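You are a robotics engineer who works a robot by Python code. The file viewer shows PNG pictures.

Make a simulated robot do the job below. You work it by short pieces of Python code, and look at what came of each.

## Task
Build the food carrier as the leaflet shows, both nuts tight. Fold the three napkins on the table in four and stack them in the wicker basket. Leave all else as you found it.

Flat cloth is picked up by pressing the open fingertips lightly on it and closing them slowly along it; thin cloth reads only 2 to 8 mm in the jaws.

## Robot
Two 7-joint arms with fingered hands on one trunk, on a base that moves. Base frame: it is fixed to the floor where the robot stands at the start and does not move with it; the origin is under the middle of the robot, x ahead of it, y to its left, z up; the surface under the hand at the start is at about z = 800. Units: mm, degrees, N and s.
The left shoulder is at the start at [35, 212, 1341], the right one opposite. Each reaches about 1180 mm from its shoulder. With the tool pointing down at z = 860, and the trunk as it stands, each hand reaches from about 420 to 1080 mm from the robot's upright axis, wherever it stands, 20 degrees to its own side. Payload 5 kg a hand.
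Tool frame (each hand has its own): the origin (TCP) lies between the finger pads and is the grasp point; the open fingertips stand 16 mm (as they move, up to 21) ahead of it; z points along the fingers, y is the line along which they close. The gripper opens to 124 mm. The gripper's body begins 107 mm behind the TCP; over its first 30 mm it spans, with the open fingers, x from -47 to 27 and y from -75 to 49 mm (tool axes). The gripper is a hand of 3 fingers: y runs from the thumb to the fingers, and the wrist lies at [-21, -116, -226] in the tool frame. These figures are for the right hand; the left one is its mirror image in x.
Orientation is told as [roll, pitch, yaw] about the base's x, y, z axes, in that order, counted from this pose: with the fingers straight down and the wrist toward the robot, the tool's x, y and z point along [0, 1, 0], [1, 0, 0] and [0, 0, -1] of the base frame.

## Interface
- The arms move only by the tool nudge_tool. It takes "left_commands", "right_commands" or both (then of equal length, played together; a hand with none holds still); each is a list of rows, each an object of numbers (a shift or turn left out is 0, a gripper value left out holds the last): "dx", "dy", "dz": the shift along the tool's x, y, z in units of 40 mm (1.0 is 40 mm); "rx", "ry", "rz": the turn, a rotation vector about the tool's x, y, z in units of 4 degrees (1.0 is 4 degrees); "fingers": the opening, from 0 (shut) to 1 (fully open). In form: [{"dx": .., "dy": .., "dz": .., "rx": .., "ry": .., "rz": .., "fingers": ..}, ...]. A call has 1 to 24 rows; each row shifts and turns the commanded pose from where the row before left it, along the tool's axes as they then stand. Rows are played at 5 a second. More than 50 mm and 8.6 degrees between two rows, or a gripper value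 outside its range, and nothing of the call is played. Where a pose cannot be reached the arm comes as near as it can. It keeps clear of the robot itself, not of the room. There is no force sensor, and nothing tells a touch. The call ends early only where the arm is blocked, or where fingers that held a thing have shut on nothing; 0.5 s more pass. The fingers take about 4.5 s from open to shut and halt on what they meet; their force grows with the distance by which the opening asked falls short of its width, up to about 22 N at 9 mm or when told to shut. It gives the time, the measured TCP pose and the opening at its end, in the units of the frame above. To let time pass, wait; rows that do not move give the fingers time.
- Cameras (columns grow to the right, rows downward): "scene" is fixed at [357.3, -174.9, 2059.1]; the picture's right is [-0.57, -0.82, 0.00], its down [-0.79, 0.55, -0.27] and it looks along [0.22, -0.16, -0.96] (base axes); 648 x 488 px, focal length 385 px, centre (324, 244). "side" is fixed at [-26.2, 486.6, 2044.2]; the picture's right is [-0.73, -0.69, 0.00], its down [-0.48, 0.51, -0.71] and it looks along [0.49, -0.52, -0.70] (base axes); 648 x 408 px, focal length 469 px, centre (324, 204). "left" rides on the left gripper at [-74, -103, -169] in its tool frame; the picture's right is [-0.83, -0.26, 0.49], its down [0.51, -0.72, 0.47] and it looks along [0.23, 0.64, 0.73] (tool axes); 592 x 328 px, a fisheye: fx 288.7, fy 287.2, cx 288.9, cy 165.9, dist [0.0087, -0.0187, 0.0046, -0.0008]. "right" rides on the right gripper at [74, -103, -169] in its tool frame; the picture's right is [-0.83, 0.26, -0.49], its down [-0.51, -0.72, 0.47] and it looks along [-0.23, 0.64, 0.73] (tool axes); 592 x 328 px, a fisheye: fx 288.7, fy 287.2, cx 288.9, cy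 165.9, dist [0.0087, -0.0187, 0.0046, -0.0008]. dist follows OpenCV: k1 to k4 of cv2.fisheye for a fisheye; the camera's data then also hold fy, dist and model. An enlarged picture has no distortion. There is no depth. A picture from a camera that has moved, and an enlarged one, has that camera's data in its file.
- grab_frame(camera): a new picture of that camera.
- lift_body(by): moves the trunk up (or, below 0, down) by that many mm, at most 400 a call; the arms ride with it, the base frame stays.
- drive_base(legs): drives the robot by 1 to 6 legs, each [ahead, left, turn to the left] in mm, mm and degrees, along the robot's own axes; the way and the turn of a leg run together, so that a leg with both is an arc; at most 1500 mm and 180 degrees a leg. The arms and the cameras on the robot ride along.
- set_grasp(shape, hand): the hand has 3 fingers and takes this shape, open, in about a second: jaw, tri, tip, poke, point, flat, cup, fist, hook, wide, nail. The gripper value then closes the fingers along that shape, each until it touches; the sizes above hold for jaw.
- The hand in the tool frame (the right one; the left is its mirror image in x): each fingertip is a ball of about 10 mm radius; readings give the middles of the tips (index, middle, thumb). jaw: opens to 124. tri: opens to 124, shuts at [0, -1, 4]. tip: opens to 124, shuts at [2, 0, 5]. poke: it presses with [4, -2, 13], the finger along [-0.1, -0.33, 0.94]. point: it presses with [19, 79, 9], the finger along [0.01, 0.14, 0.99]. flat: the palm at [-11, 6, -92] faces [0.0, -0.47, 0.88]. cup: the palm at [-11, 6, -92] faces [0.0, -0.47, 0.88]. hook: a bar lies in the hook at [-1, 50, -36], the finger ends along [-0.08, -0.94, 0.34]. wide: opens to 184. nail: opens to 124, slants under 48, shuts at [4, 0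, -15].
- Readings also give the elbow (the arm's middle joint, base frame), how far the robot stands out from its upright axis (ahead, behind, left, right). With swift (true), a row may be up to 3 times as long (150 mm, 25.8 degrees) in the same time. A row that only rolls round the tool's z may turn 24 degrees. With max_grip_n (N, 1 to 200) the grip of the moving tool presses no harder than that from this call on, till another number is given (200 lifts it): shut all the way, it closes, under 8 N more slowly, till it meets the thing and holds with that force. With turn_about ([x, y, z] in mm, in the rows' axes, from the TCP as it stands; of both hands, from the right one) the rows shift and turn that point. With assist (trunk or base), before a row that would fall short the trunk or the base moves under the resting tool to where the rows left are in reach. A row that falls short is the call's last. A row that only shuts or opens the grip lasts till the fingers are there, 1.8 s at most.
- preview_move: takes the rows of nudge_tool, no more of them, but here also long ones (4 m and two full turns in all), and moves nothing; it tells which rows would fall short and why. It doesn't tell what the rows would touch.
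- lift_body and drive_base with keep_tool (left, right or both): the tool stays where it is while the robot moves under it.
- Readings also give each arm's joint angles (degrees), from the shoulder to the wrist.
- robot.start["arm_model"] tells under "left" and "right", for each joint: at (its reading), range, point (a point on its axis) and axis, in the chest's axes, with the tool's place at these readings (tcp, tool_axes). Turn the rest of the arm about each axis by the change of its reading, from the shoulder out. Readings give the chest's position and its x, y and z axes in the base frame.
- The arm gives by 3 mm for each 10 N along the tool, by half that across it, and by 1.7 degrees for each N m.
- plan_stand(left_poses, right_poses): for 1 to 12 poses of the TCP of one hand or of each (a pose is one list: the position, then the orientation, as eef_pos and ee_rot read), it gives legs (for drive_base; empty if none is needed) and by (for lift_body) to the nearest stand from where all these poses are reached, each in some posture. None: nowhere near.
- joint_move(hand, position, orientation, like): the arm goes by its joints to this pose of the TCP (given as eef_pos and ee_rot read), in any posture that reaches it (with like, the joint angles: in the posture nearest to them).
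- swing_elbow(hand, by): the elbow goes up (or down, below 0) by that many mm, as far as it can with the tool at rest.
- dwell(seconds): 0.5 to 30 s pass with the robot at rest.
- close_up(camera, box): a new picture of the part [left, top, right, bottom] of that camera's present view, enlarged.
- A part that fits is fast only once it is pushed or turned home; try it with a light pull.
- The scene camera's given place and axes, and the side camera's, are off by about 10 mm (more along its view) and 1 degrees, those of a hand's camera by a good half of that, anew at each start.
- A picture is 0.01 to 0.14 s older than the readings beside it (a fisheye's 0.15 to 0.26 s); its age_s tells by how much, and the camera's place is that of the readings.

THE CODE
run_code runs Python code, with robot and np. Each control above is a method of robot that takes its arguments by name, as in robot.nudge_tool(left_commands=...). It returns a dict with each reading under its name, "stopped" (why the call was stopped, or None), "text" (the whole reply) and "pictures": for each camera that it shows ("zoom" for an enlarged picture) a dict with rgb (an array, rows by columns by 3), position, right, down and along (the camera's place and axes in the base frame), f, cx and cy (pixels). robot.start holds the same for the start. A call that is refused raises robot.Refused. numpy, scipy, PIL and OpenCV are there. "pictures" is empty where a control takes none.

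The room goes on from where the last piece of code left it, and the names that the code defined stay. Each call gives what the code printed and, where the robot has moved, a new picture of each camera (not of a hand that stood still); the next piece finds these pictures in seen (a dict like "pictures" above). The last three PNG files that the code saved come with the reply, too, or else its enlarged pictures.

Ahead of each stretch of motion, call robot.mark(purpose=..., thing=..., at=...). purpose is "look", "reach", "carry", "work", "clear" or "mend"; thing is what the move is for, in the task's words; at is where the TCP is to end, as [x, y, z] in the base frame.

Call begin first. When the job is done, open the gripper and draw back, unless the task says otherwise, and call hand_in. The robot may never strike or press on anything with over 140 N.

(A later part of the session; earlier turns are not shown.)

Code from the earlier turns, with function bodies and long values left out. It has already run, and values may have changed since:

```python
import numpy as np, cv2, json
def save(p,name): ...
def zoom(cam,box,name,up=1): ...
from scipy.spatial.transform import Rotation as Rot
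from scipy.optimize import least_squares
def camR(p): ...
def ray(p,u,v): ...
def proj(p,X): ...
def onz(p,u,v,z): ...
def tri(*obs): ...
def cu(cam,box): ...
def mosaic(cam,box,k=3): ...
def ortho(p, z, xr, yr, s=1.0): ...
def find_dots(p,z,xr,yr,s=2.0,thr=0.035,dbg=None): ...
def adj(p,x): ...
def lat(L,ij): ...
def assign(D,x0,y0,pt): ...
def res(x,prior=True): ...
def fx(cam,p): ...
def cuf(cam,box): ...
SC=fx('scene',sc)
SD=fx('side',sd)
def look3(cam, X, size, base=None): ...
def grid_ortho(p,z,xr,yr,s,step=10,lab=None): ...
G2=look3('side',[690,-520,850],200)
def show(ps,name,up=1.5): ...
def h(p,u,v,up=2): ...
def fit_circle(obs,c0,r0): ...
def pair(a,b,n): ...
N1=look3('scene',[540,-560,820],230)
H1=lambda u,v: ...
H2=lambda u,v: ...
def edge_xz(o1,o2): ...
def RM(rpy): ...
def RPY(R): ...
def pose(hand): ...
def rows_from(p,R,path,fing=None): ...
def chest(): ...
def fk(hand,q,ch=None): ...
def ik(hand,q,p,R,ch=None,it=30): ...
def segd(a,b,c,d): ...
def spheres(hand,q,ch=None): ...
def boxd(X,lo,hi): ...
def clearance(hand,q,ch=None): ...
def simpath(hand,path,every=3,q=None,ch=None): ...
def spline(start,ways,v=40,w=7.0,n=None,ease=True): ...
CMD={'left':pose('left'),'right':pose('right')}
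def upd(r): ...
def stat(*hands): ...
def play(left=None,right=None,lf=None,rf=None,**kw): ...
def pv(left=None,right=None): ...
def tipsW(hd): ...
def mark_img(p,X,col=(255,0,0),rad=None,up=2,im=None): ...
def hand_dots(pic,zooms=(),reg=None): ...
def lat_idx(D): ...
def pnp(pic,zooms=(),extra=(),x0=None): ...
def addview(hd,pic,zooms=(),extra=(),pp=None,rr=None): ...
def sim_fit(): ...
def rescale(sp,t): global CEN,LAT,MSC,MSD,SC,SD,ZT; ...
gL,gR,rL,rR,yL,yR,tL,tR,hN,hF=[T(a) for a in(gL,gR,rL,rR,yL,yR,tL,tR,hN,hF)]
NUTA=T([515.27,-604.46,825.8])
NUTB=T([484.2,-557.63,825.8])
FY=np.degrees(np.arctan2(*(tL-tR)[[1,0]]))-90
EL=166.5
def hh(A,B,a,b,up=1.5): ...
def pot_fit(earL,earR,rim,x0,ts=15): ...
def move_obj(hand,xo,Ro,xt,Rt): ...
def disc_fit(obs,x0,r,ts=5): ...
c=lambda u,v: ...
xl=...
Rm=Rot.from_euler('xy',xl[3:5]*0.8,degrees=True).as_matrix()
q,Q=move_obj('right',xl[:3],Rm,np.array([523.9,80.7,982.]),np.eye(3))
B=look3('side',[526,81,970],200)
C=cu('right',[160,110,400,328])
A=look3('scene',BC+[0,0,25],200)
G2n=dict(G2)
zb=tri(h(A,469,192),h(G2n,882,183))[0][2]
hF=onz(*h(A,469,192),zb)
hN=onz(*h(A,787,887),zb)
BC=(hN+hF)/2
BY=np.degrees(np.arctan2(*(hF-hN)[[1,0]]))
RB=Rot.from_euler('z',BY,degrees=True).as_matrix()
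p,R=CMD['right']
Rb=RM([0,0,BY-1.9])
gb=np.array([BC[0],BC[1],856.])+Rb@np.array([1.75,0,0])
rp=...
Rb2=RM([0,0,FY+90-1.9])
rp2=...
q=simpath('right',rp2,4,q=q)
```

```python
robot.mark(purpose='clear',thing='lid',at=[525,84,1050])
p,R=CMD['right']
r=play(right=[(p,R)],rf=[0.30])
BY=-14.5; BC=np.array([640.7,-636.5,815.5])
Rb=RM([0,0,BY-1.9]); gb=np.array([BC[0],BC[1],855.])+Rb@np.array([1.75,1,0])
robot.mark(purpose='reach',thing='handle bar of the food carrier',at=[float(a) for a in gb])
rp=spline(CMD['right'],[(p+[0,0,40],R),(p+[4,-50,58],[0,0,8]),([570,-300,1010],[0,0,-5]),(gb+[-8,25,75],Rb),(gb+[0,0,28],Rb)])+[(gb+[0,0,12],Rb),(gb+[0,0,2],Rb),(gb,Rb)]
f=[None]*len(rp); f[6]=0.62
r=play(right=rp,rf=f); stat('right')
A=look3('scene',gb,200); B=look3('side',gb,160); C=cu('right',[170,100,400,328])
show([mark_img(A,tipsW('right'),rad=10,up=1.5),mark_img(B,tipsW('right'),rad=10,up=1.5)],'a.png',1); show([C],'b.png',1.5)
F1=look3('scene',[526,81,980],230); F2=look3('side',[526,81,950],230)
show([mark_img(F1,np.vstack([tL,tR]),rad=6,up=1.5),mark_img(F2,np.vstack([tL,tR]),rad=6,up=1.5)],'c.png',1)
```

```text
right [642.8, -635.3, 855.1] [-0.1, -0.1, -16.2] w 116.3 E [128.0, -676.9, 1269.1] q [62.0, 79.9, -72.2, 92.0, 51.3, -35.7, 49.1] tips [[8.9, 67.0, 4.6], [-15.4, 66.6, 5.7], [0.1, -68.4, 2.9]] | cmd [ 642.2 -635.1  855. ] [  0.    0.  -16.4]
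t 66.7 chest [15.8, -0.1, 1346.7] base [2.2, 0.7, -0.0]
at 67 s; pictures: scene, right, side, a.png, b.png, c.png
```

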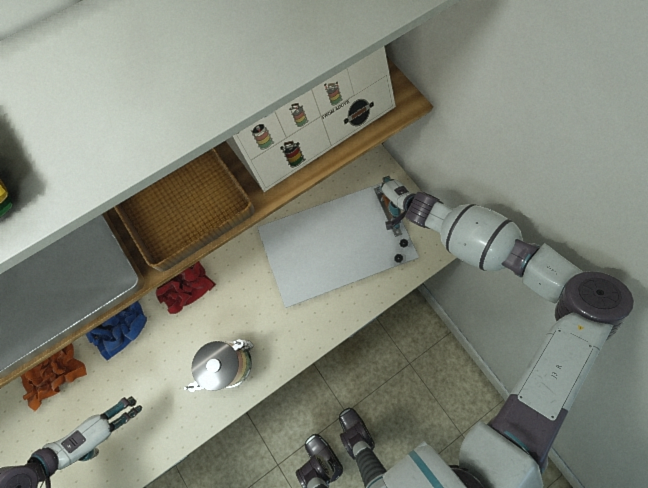

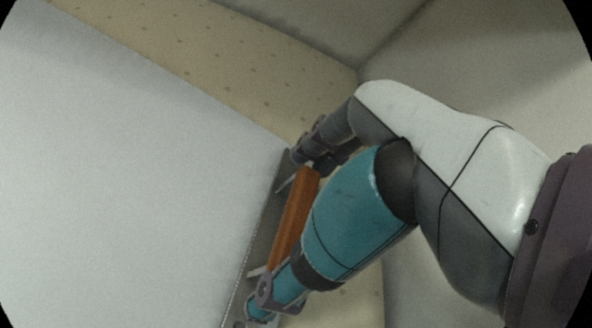

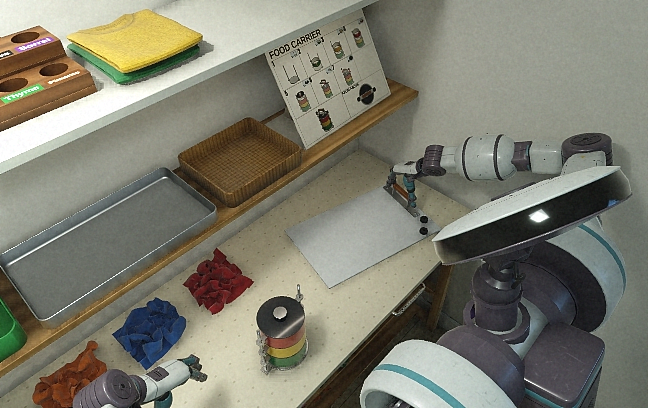

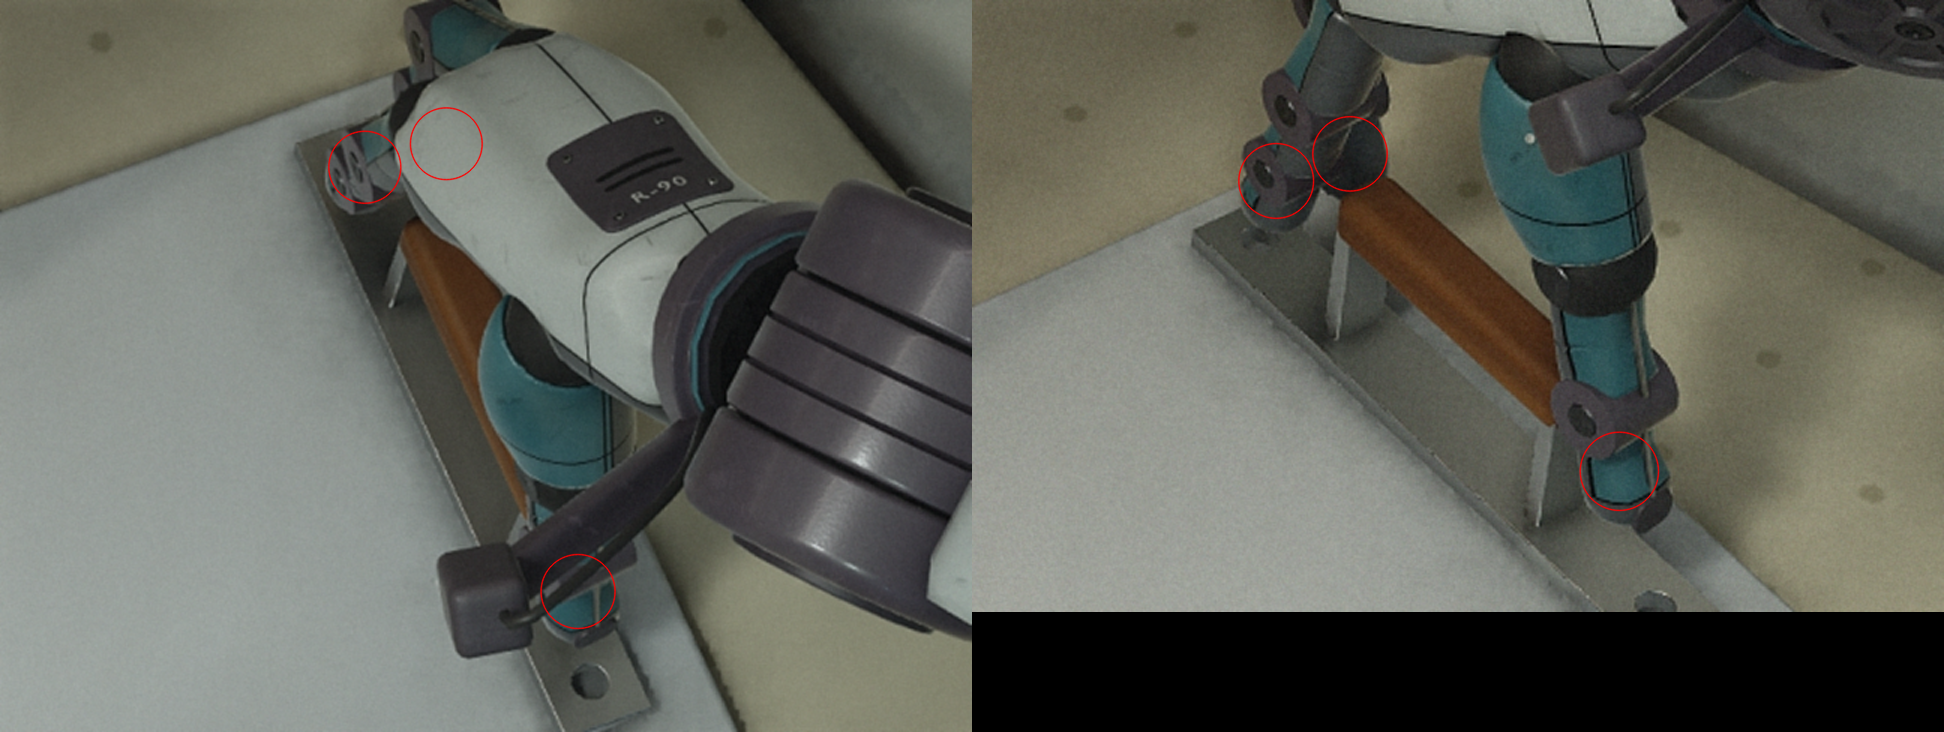

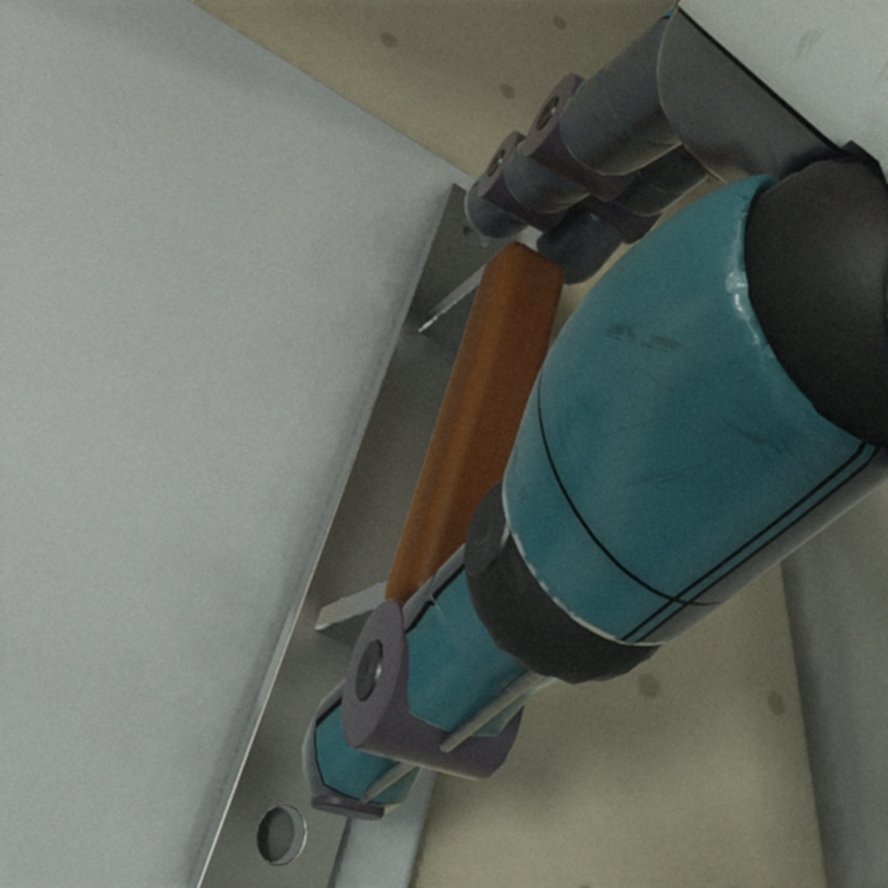

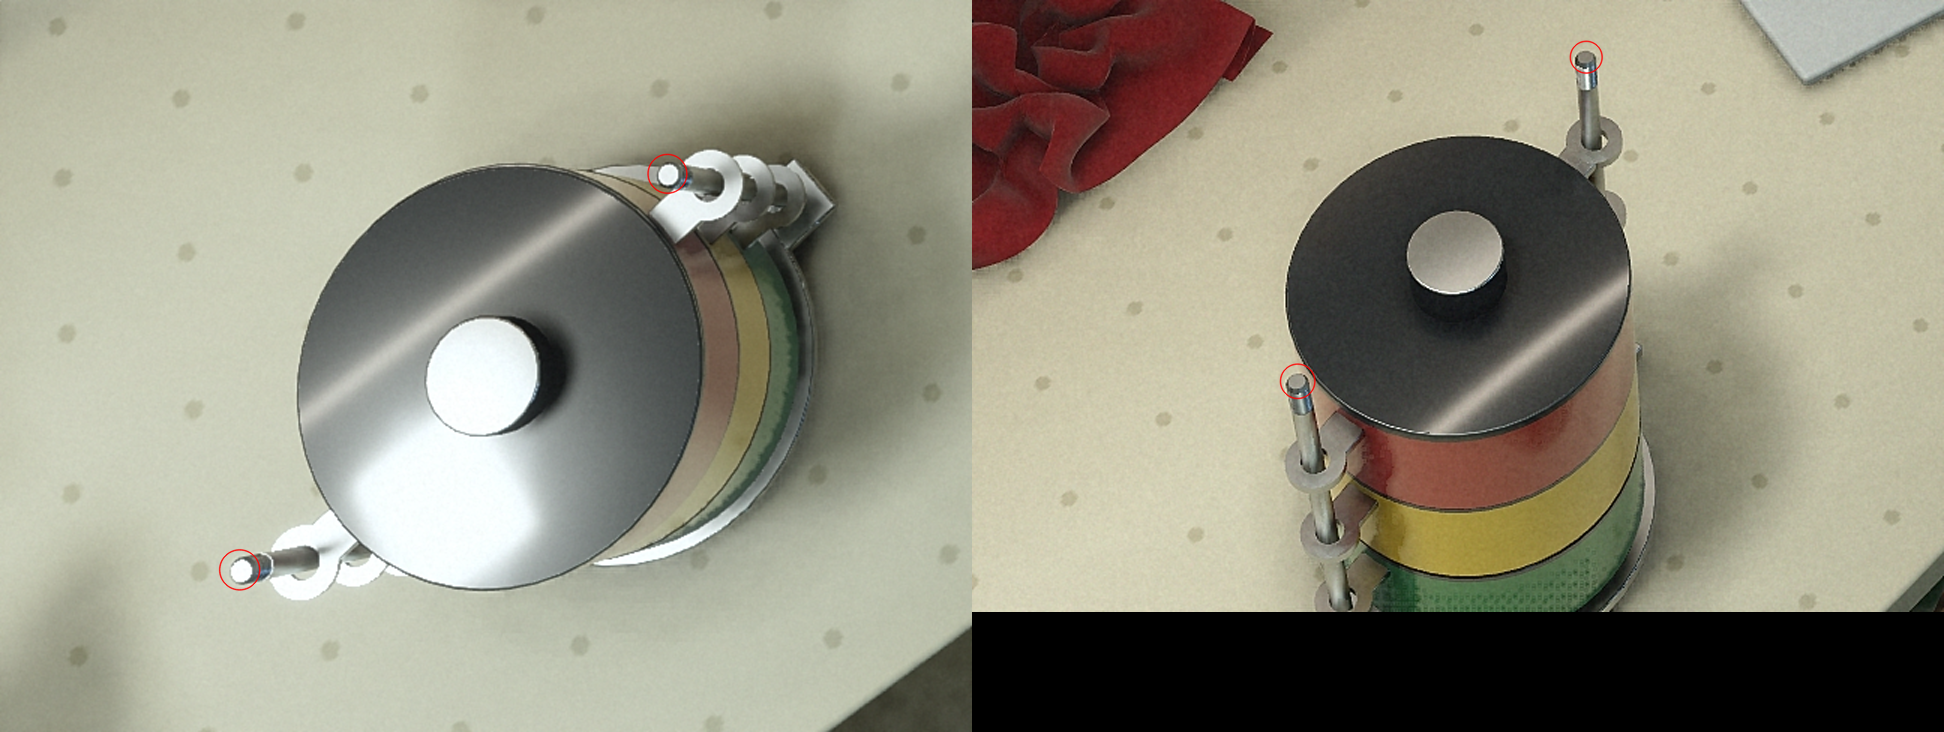

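```python
print('knob top',hh(F1,F2,(483,376),(1455,251)),'rods',hh(F1,F2,(241,570),(1297,382)),hh(F1,F2,(668,174),(1585,58)))
p,R=CMD['right']
r=play(right=[(p+[0,-0.5,3],R),(p+[0,-0.5,3],R)],rf=[0.57,0.35],max_grip_n=16); stat('right')
A=look3('scene',gb,200); B=look3('side',gb,160); C=cu('right',[170,100,400,328])
show([mark_img(A,np.vstack([hN,hF]),rad=5,up=1.5),mark_img(B,np.vstack([hN,hF]),rad=5,up=1.5)],'a.png',1); show([C],'b.png',1.5)
```

```text
knob top (array([523.05,  81.  , 990.69]), [0.5, 0.5]) rods (array([ 513.57,  163.27, 1012.61]), [0.2, 0.2]) (array([ 538.24,   -1.63, 1012.09]), [0.2, 0.2])
right [643.4, -635.8, 857.8] [-0.1, -0.1, -16.3] w 81.6 E [127.9, -677.0, 1270.1] q [62.1, 80.0, -72.1, 92.1, 51.7, -36.1, 48.7] tips [[8.8, 54.6, 5.1], [-16.3, 44.7, 5.5], [-1.3, -50.8, 4.2]] | cmd [ 642.2 -635.6  858. ] [  0.    0.  -16.4]
t 68.4 chest [15.7, -0.0, 1346.7] base [2.2, 0.7, -0.0]
at 68 s; pictures: scene, right, side, a.png, b.png
```

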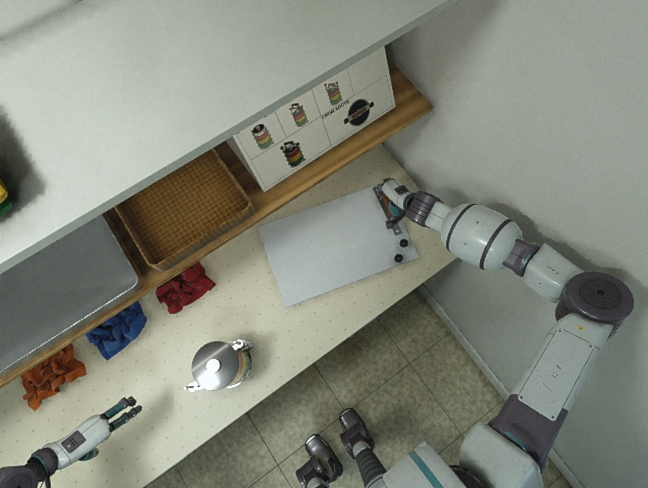

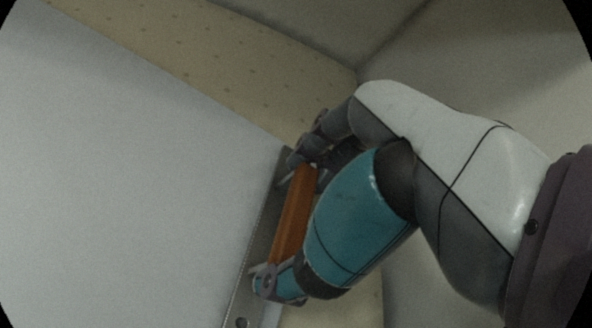

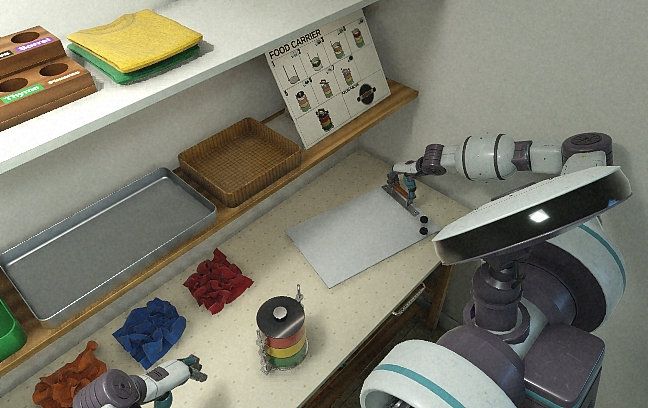

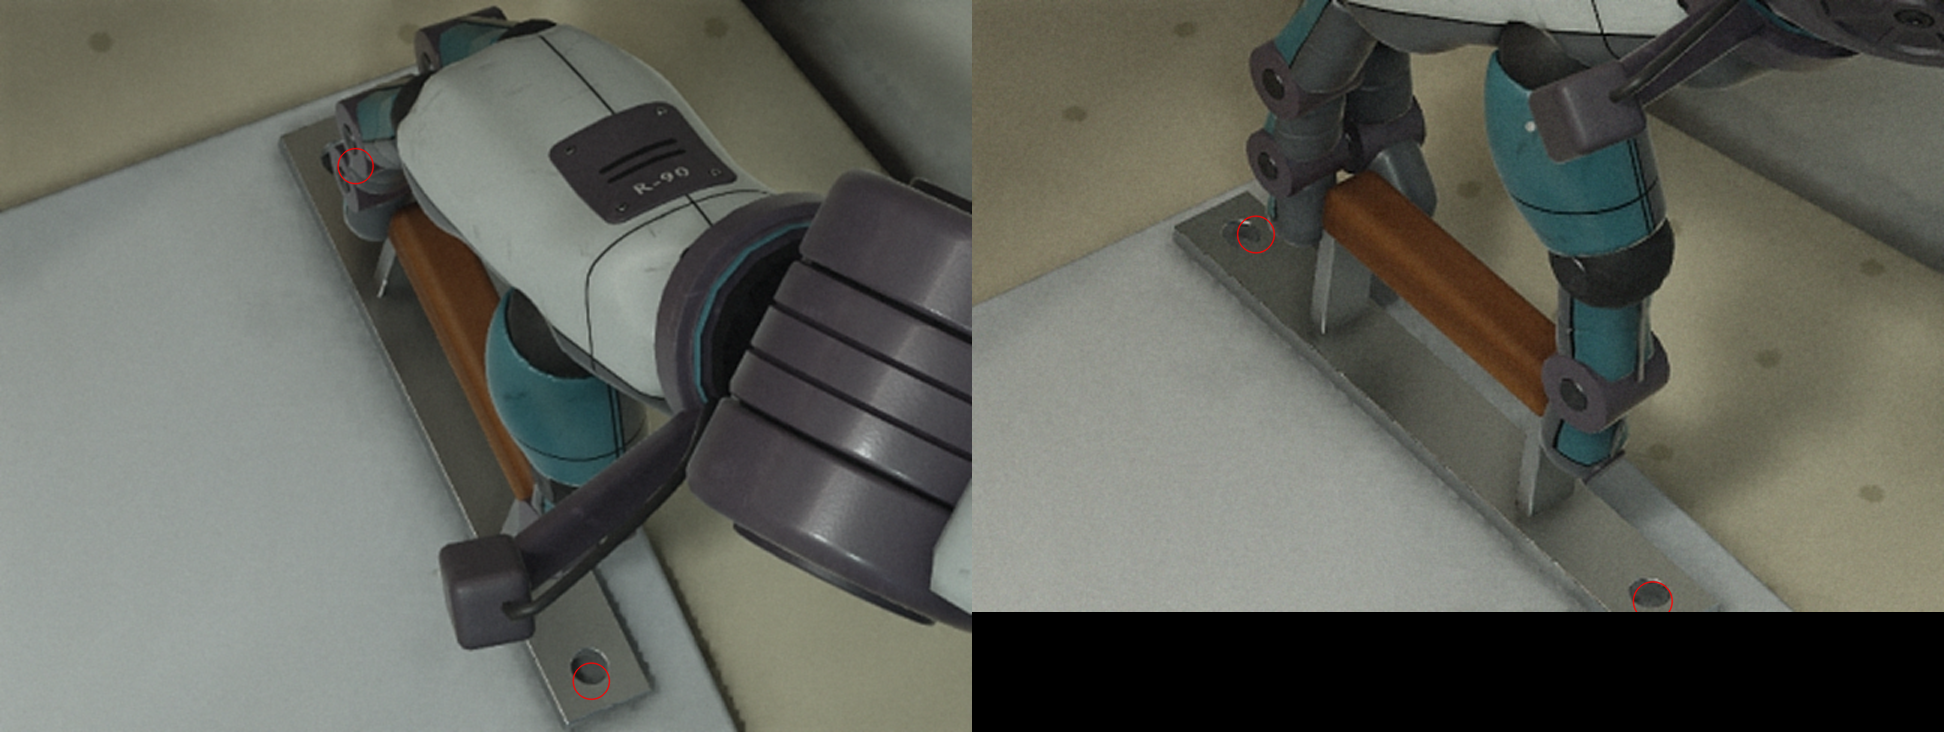

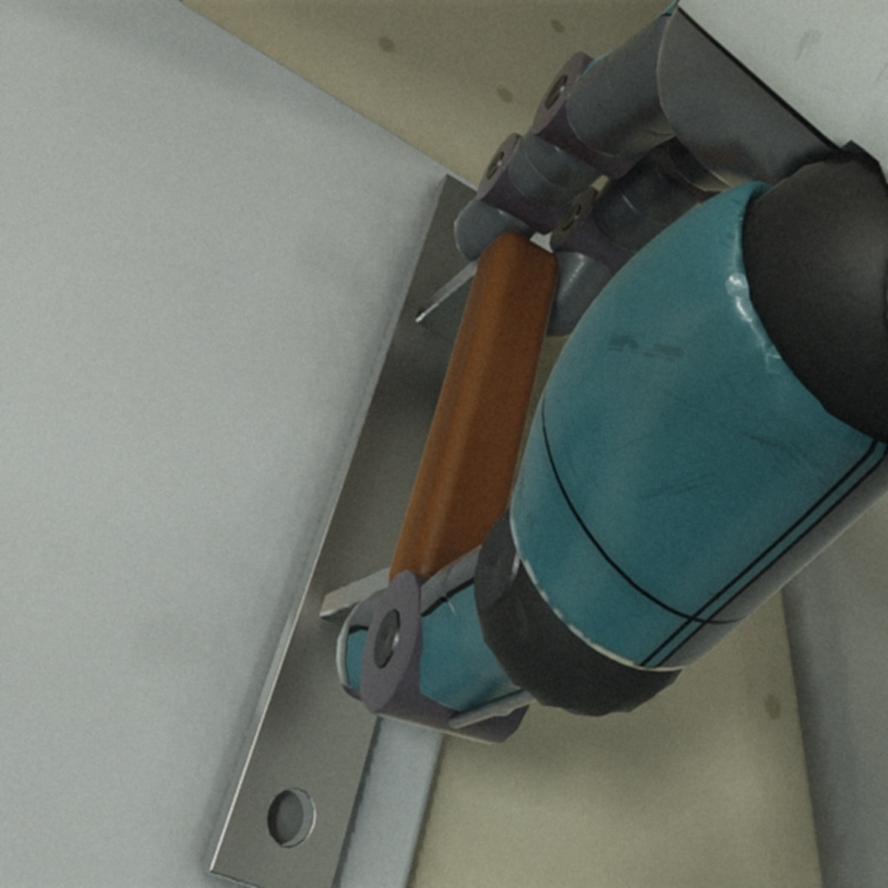

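```python
n_,e=hh(A,B,(589,666),(1649,594)); f_=onz(*h(B,1240-972,231,1.5),n_[2]); print(n_,e,f_,np.linalg.norm(f_-n_))
yb=np.degrees(np.arctan2(*(f_-n_)[[1,0]])); cb=(n_+f_)/2; cb[2]=815.5
p,R=pose('right'); print(yb,R.T@(cb-p))
tL=np.array([513.65,163.27,1012.7]); tR=np.array([538.2,-1.68,1012.5]); FC=(tL+tR)/2; FY=np.degrees(np.arctan2(*(tL-tR)[[1,0]]))-90
tgt,Rb2=move_obj('right',cb,Rot.from_euler('z',yb,degrees=True).as_matrix(),FC+[0,0,22],Rot.from_euler('z',FY+90,degrees=True).as_matrix()); print(tgt,RPY(Rb2))
robot.mark(purpose='carry',thing='handle bar onto the rods',at=[float(tgt[0]),float(tgt[1]),1041])
p,R=CMD['right']
rp=[(p+[0,0,10],R)]+spline((p+[0,0,10],R),[(p+[-3,8,60],R),([595,-420,1000],[0,0,12]),([545,-160,1090],[0,0,62]),([tgt[0]+3,tgt[1]-45,1097],RPY(Rb2)-[0,0,5]),(tgt+[0,0,6],Rb2)])+[(tgt,Rb2),(tgt,Rb2)]
simpath('right',rp,6)
if pv(right=rp):
    r=play(right=rp); stat('right')
    A=look3('scene',FC,230); B=look3('side',FC,200); C=cu('right',[170,100,400,328])
    show([A,B],'a.png',1.5); show([C],'b.png',1.5)
```

```text
[ 564.11 -618.89  814.28] [0.5, 0.5] [ 726.2  -656.8   814.28] 166.46299836183573
-13.163995245389538 [-1.4   2.19 42.31]
[ 524.95   77.17 1077.1 ] [ 0.    0.   95.23]
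0 [ 642. -636.  868.] err 0 q [ 63.  81. -72.  93.  52. -37.  48.] E [ 124. -678. 1274.] [(42, 'wallR', 'upper'), (138, 'table', 'hand')]
6 [ 609. -488.  981.] err 0 q [ 68.  86. -68. 113.  61. -44.  34.] E [  99. -686. 1310.] [(34, 'wallR', 'upper'), (83, 'shelf', 'hand')]
12 [ 564. -276. 1061.] err 0 q [ 76.  77. -65. 126.  77. -54.  10.] E [ 166. -670. 1285.] [(50, 'wallR', 'upper'), (108, 'shelf', 'hand')]
18 [ 535.  -55. 1095.] err 0 q [ 83.  51. -67. 124.  87. -66.  -9.] E [ 342. -564. 1232.] [(142, 'shelf', 'hand'), (153, 'basket', 'hand')]
24 [ 525.   77. 1077.] err 0 q [ 85.  34. -71. 116.  89. -68. -19.] E [ 429. -449. 1206.] [(134, 'basket', 'fore'), (139, 'shelf', 'hand')]
every row is in reach
right fingertips at the last pose, as now bent (base frame): [[511.0, 131.0, 1072.0], [537.0, 123.0, 1072.0], [531.0, 26.0, 1073.0]]
right [524.9, 77.6, 1076.6] [0.0, 0.0, 95.2] w 80.6 E [429.9, -450.1, 1209.1] q [85.4, 33.9, -71.6, 115.7, 89.1, -67.8, -18.6] tips [[8.8, 54.6, 5.1], [-16.3, 44.7, 5.5], [-0.1, -50.8, 4.0]] | cmd [ 524.9   77.2 1077.1] [ 0.   0.  95.2]
t 73.9 chest [16.1, 0.6, 1345.9] base [2.2, 0.7, -0.0]
at 74 s; pictures: scene, right, side, a.png, b.png
```

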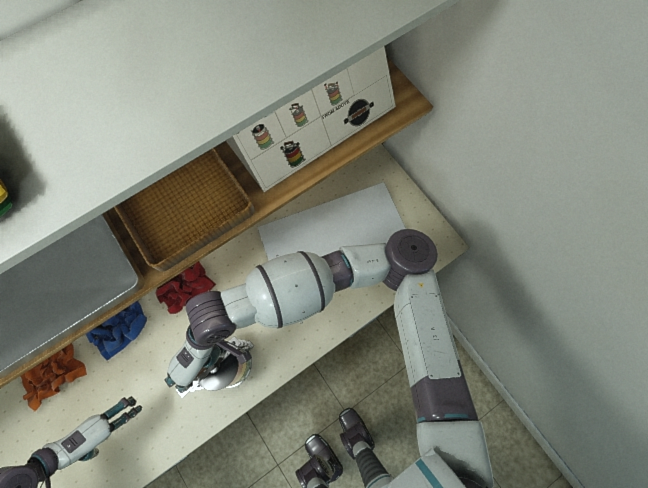

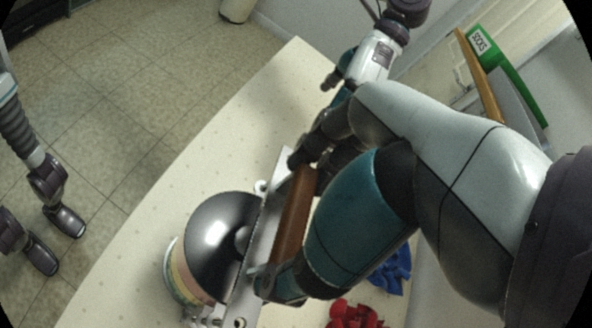

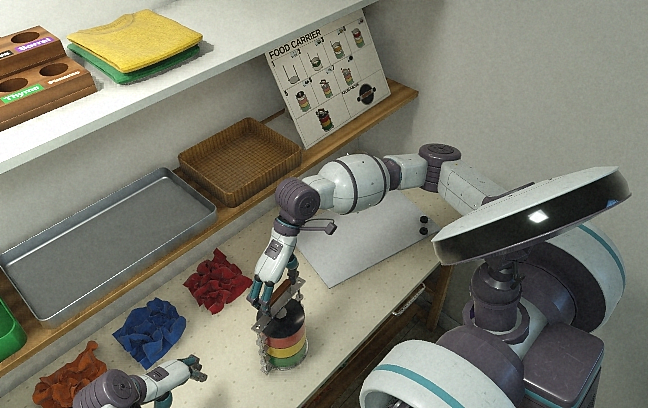

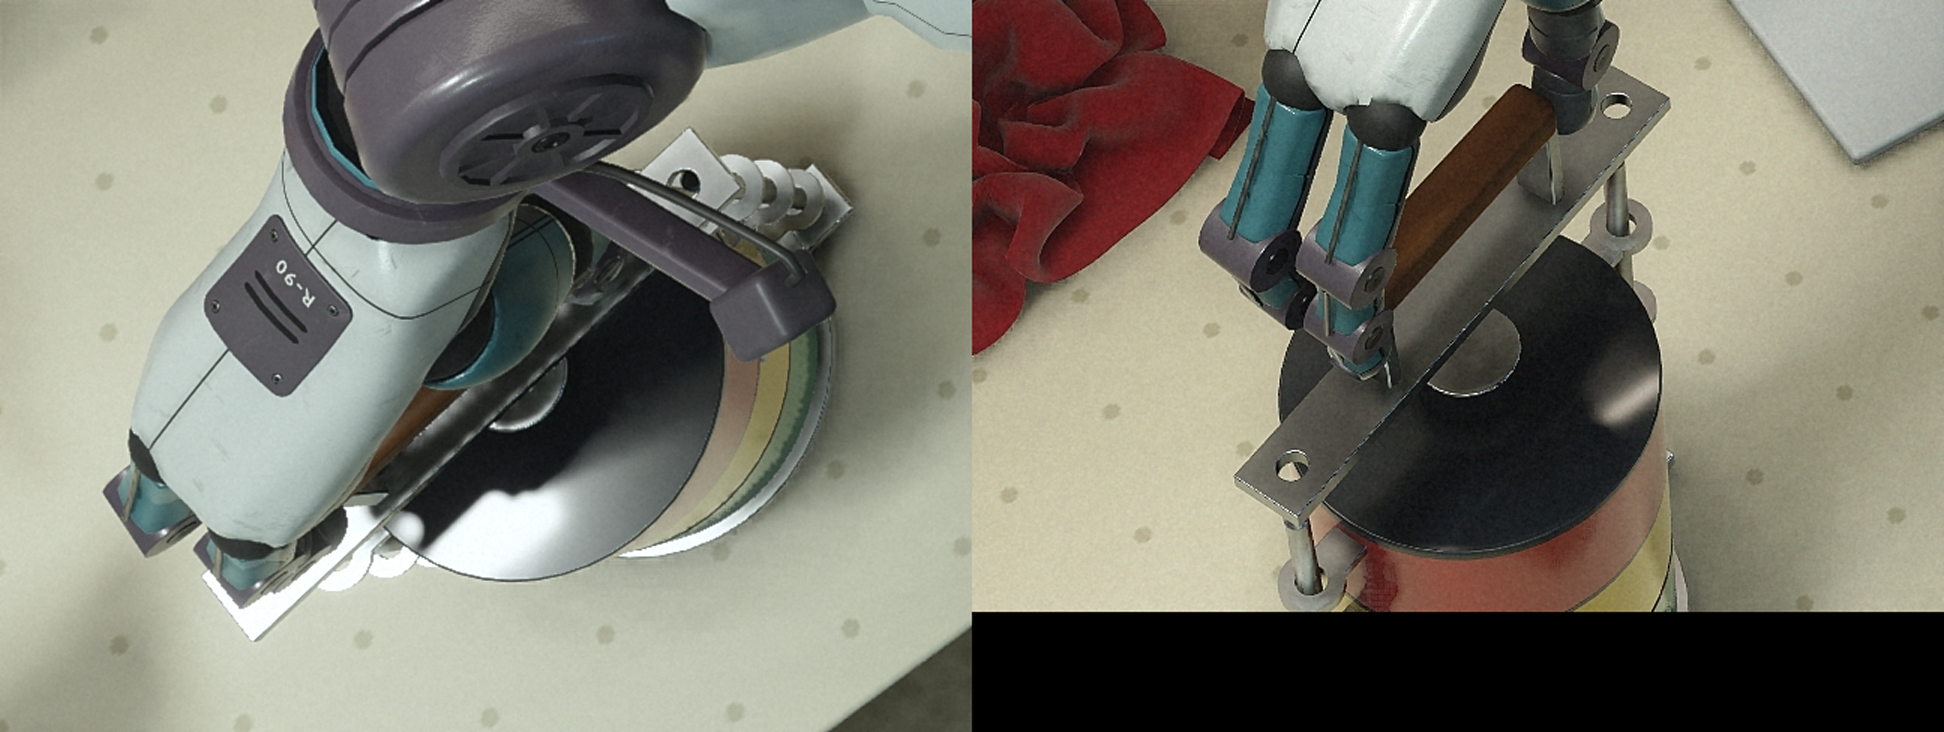

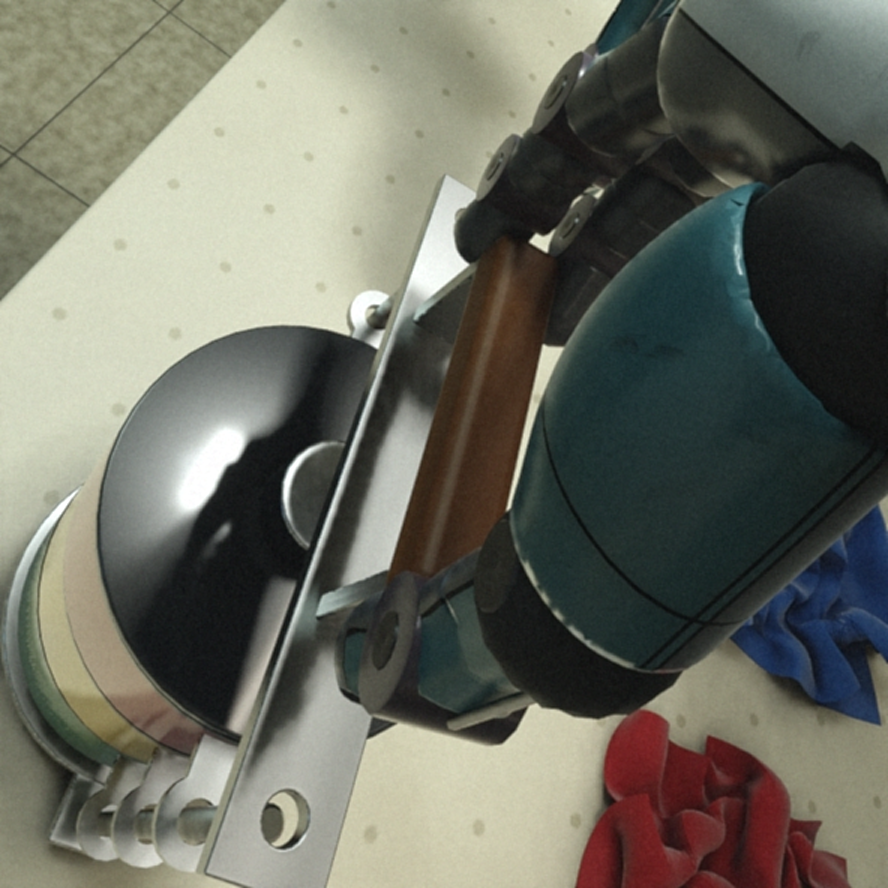

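```python
xx,sg,n,m=pnp(seen['right'],(C,)); print(xx,sg,m); Ch=adj(C,xx)
a=lambda u,v:h(A,u,v,1.5); b=lambda u,v:h(B,u-972,v,1.5); c=lambda u,v:h(Ch,u,v,1.5)
def bar_fit(ob,x0):
    def f(x):
        Rm=Rot.from_euler('xyz',[x[4],x[5],x[3]],degrees=True).as_matrix(); r=[]
        hl,hw=x[6],x[7]
        M={'L':[0,EL/2,0],'R':[0,-EL/2,0],'Ln':[-hw,hl,0],'Lf':[hw,hl,0],'Rn':[-hw,-hl,0],'Rf':[hw,-hl,0]}
        for k,(p,u,v),sgm in ob:
            o,d=ray(p,u,v); w=x[:3]+Rm@M[k]-o; r+=list((w-d*(w@d))/sgm)
        return r+[x[4]/5,x[5]/5,(hl-95.5)/2,(hw-13)/1]
    s=least_squares(f,np.r_[x0,0,0,95.5,13]); x=s.x; Rm=Rot.from_euler('xyz',[x[4],x[5],x[3]],degrees=True).as_matrix()
    print(x,'res',np.abs(s.fun).max().round(1),'sg',np.sqrt(np.diag(np.linalg.inv(s.jac.T@s.jac)))[:6])
    print('hole-rod L',x[:3]+Rm@[0,EL/2,0]-tL,'R',x[:3]-Rm@[0,EL/2,0]-tR); return x,Rm
x,Rm=bar_fit([('L',b(1292,464),0.3),('R',b(1616,105),0.3),('R',a(683,185),0.4),('R',c(285,820),0.5),('Ln',a(250,641),0.4),('Ln',b(1301,511),0.4),('Lf',b(1234,474),0.4),('Rn',b(1669,98),0.4),('Rf',a(686,128),0.4),('Rn',a(740,185),0.5),('Rn',c(209,873),0.6),('Ln',c(446,176),0.6)],[526,81,1034,8.4])
```

```text
[ 2.81 -4.98 -0.3  -0.29 -0.09  0.72] [1.01 1.01 0.88 0.13 0.11 0.04] 0.8082999285957826
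[ 522.79   80.37 1032.16    8.51    0.69    3.08   95.59   12.84] res 2.6 sg [0.19 0.13 0.39 0.11 0.21 2.19]
hole-rod L [-3.12 -0.57 20.45] R [-3.15 -0.29 18.66]
at 74 s; pictures: none, as the robot has not moved
```

```python
q,Q=move_obj('right',x[:3],Rot.from_euler('xyz',[0.5,0,x[3]],degrees=True).as_matrix(),FC+[0,0,14],Rot.from_euler('z',FY,degrees=True).as_matrix())
r=play(right=[(q,Q),(q+[0,0,-4],Q),(q+[0,0,-9],Q),(q+[0,0,-15],Q),(q+[0,0,-18],Q)]); stat('right')
A=look3('scene',FC,230); B=look3('side',FC,200)
show([A,B],'a.png',1.5)
```

```text
right [528.3, 77.0, 1053.2] [-0.1, 0.7, 95.2] w 80.6 E [426.9, -449.0, 1199.0] q [84.0, 33.7, -72.6, 114.8, 87.4, -67.3, -19.5] tips [[8.8, 54.6, 5.1], [-15.2, 44.6, 4.5], [-0.5, -50.5, 4.1]] | cmd [ 528.    78.  1053.6] [-0.   0.5 95.2]
t 75.3 chest [16.0, 0.2, 1345.9] base [2.2, 0.7, -0.0]
at 75 s; pictures: scene, right, side, a.png
```

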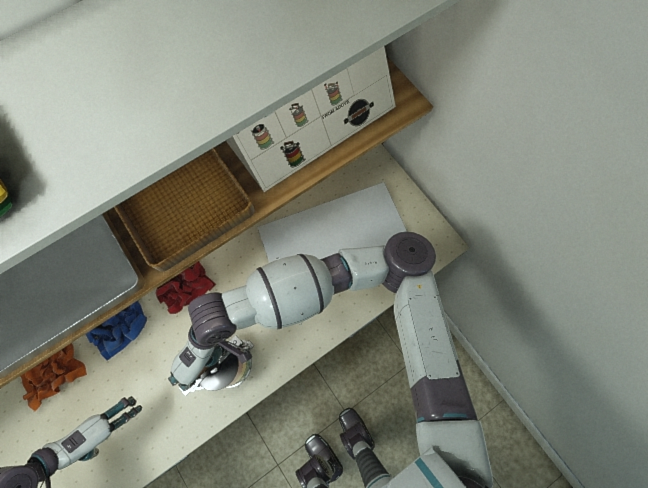

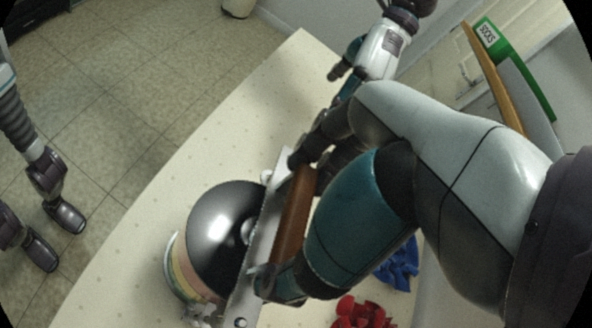

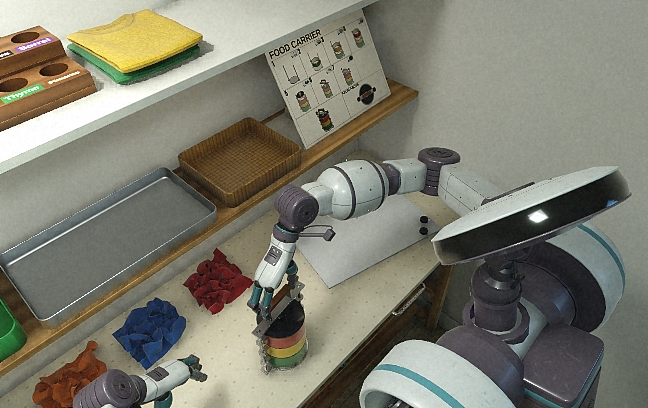

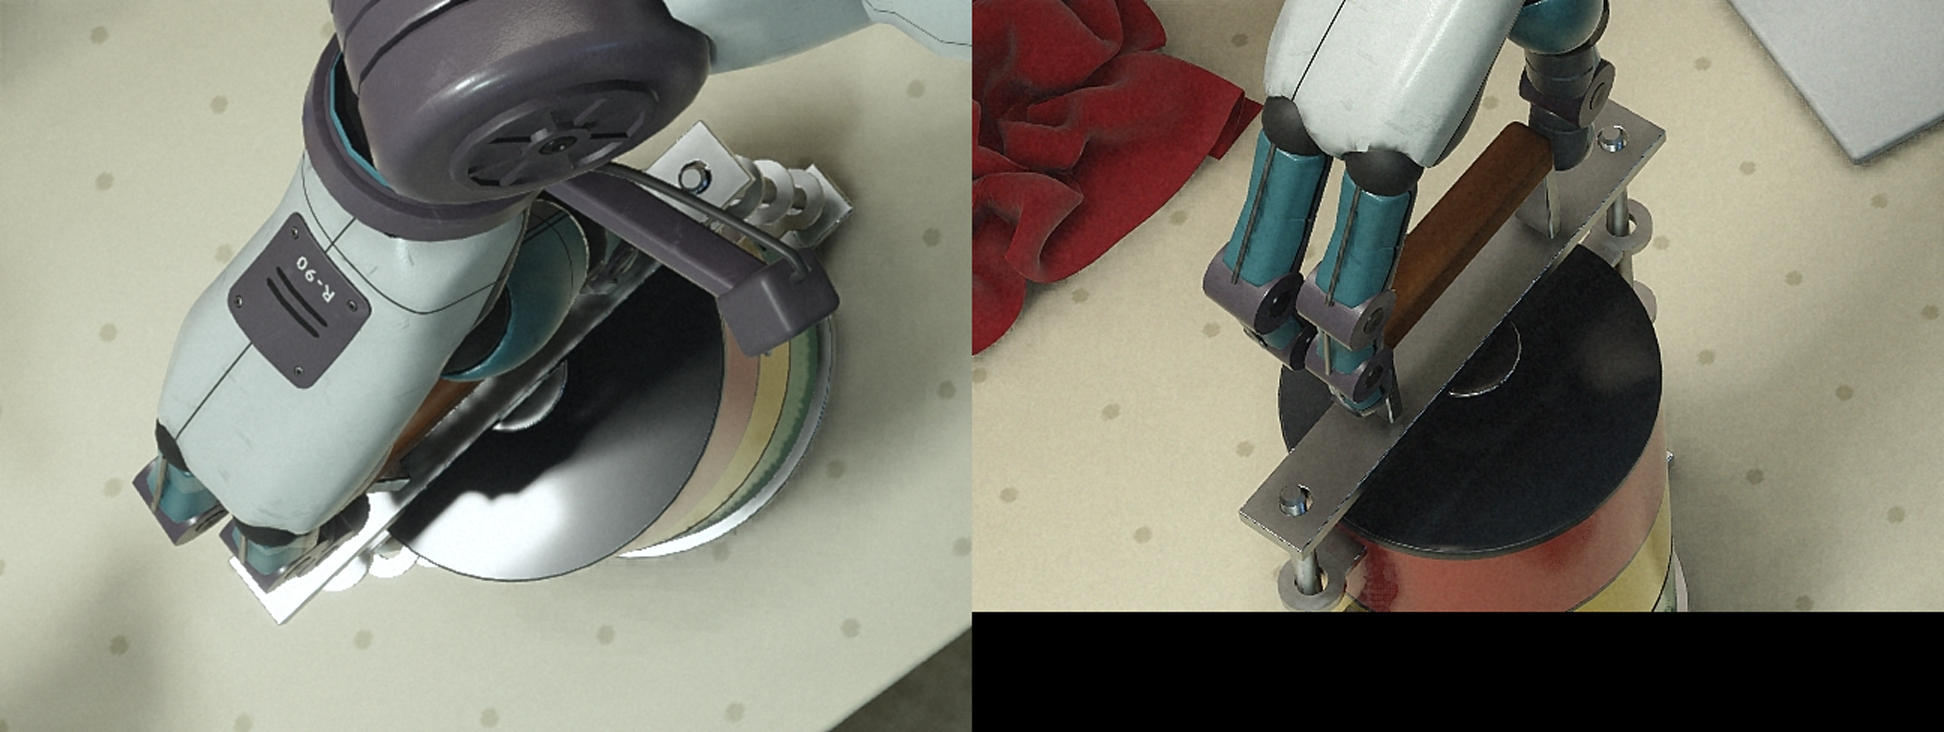

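```python
p,R=CMD['right']
r=play(right=[(p+[0,0,-5],R),(p+[0,0,-9.5],R),(p+[0,0,-11],R)]); stat('right')
B=look3('side',FC,200); N2b=look3('side',(NUTA+NUTB)/2,100)
N1n=dict(N1); N1n['position']=SC['position']
o=grid_ortho(N1n,823.4,(455,545),(-640,-530),7,10,10); o=np.clip((o/255.)**0.6*255,0,255).astype(np.uint8)
o2=grid_ortho(N2b,823.4,(455,545),(-640,-530),7,10,10); o2=np.clip((o2/255.)**0.6*255,0,255).astype(np.uint8)
show([o,o2],'a.png',1); show([B],'b.png',2)
```

```text
right [528.7, 77.3, 1042.2] [-0.1, 0.7, 95.2] w 80.2 E [425.1, -449.0, 1193.0] q [83.2, 33.7, -73.0, 114.5, 86.6, -66.8, -20.0] tips [[8.8, 54.6, 5.1], [-15.2, 44.6, 4.5], [-0.5, -50.5, 4.1]] | cmd [ 528.    78.  1042.6] [-0.   0.5 95.2]
t 76.3 chest [16.1, 0.2, 1345.9] base [2.2, 0.7, -0.0]
at 76 s; pictures: scene, right, side, a.png, b.png
```

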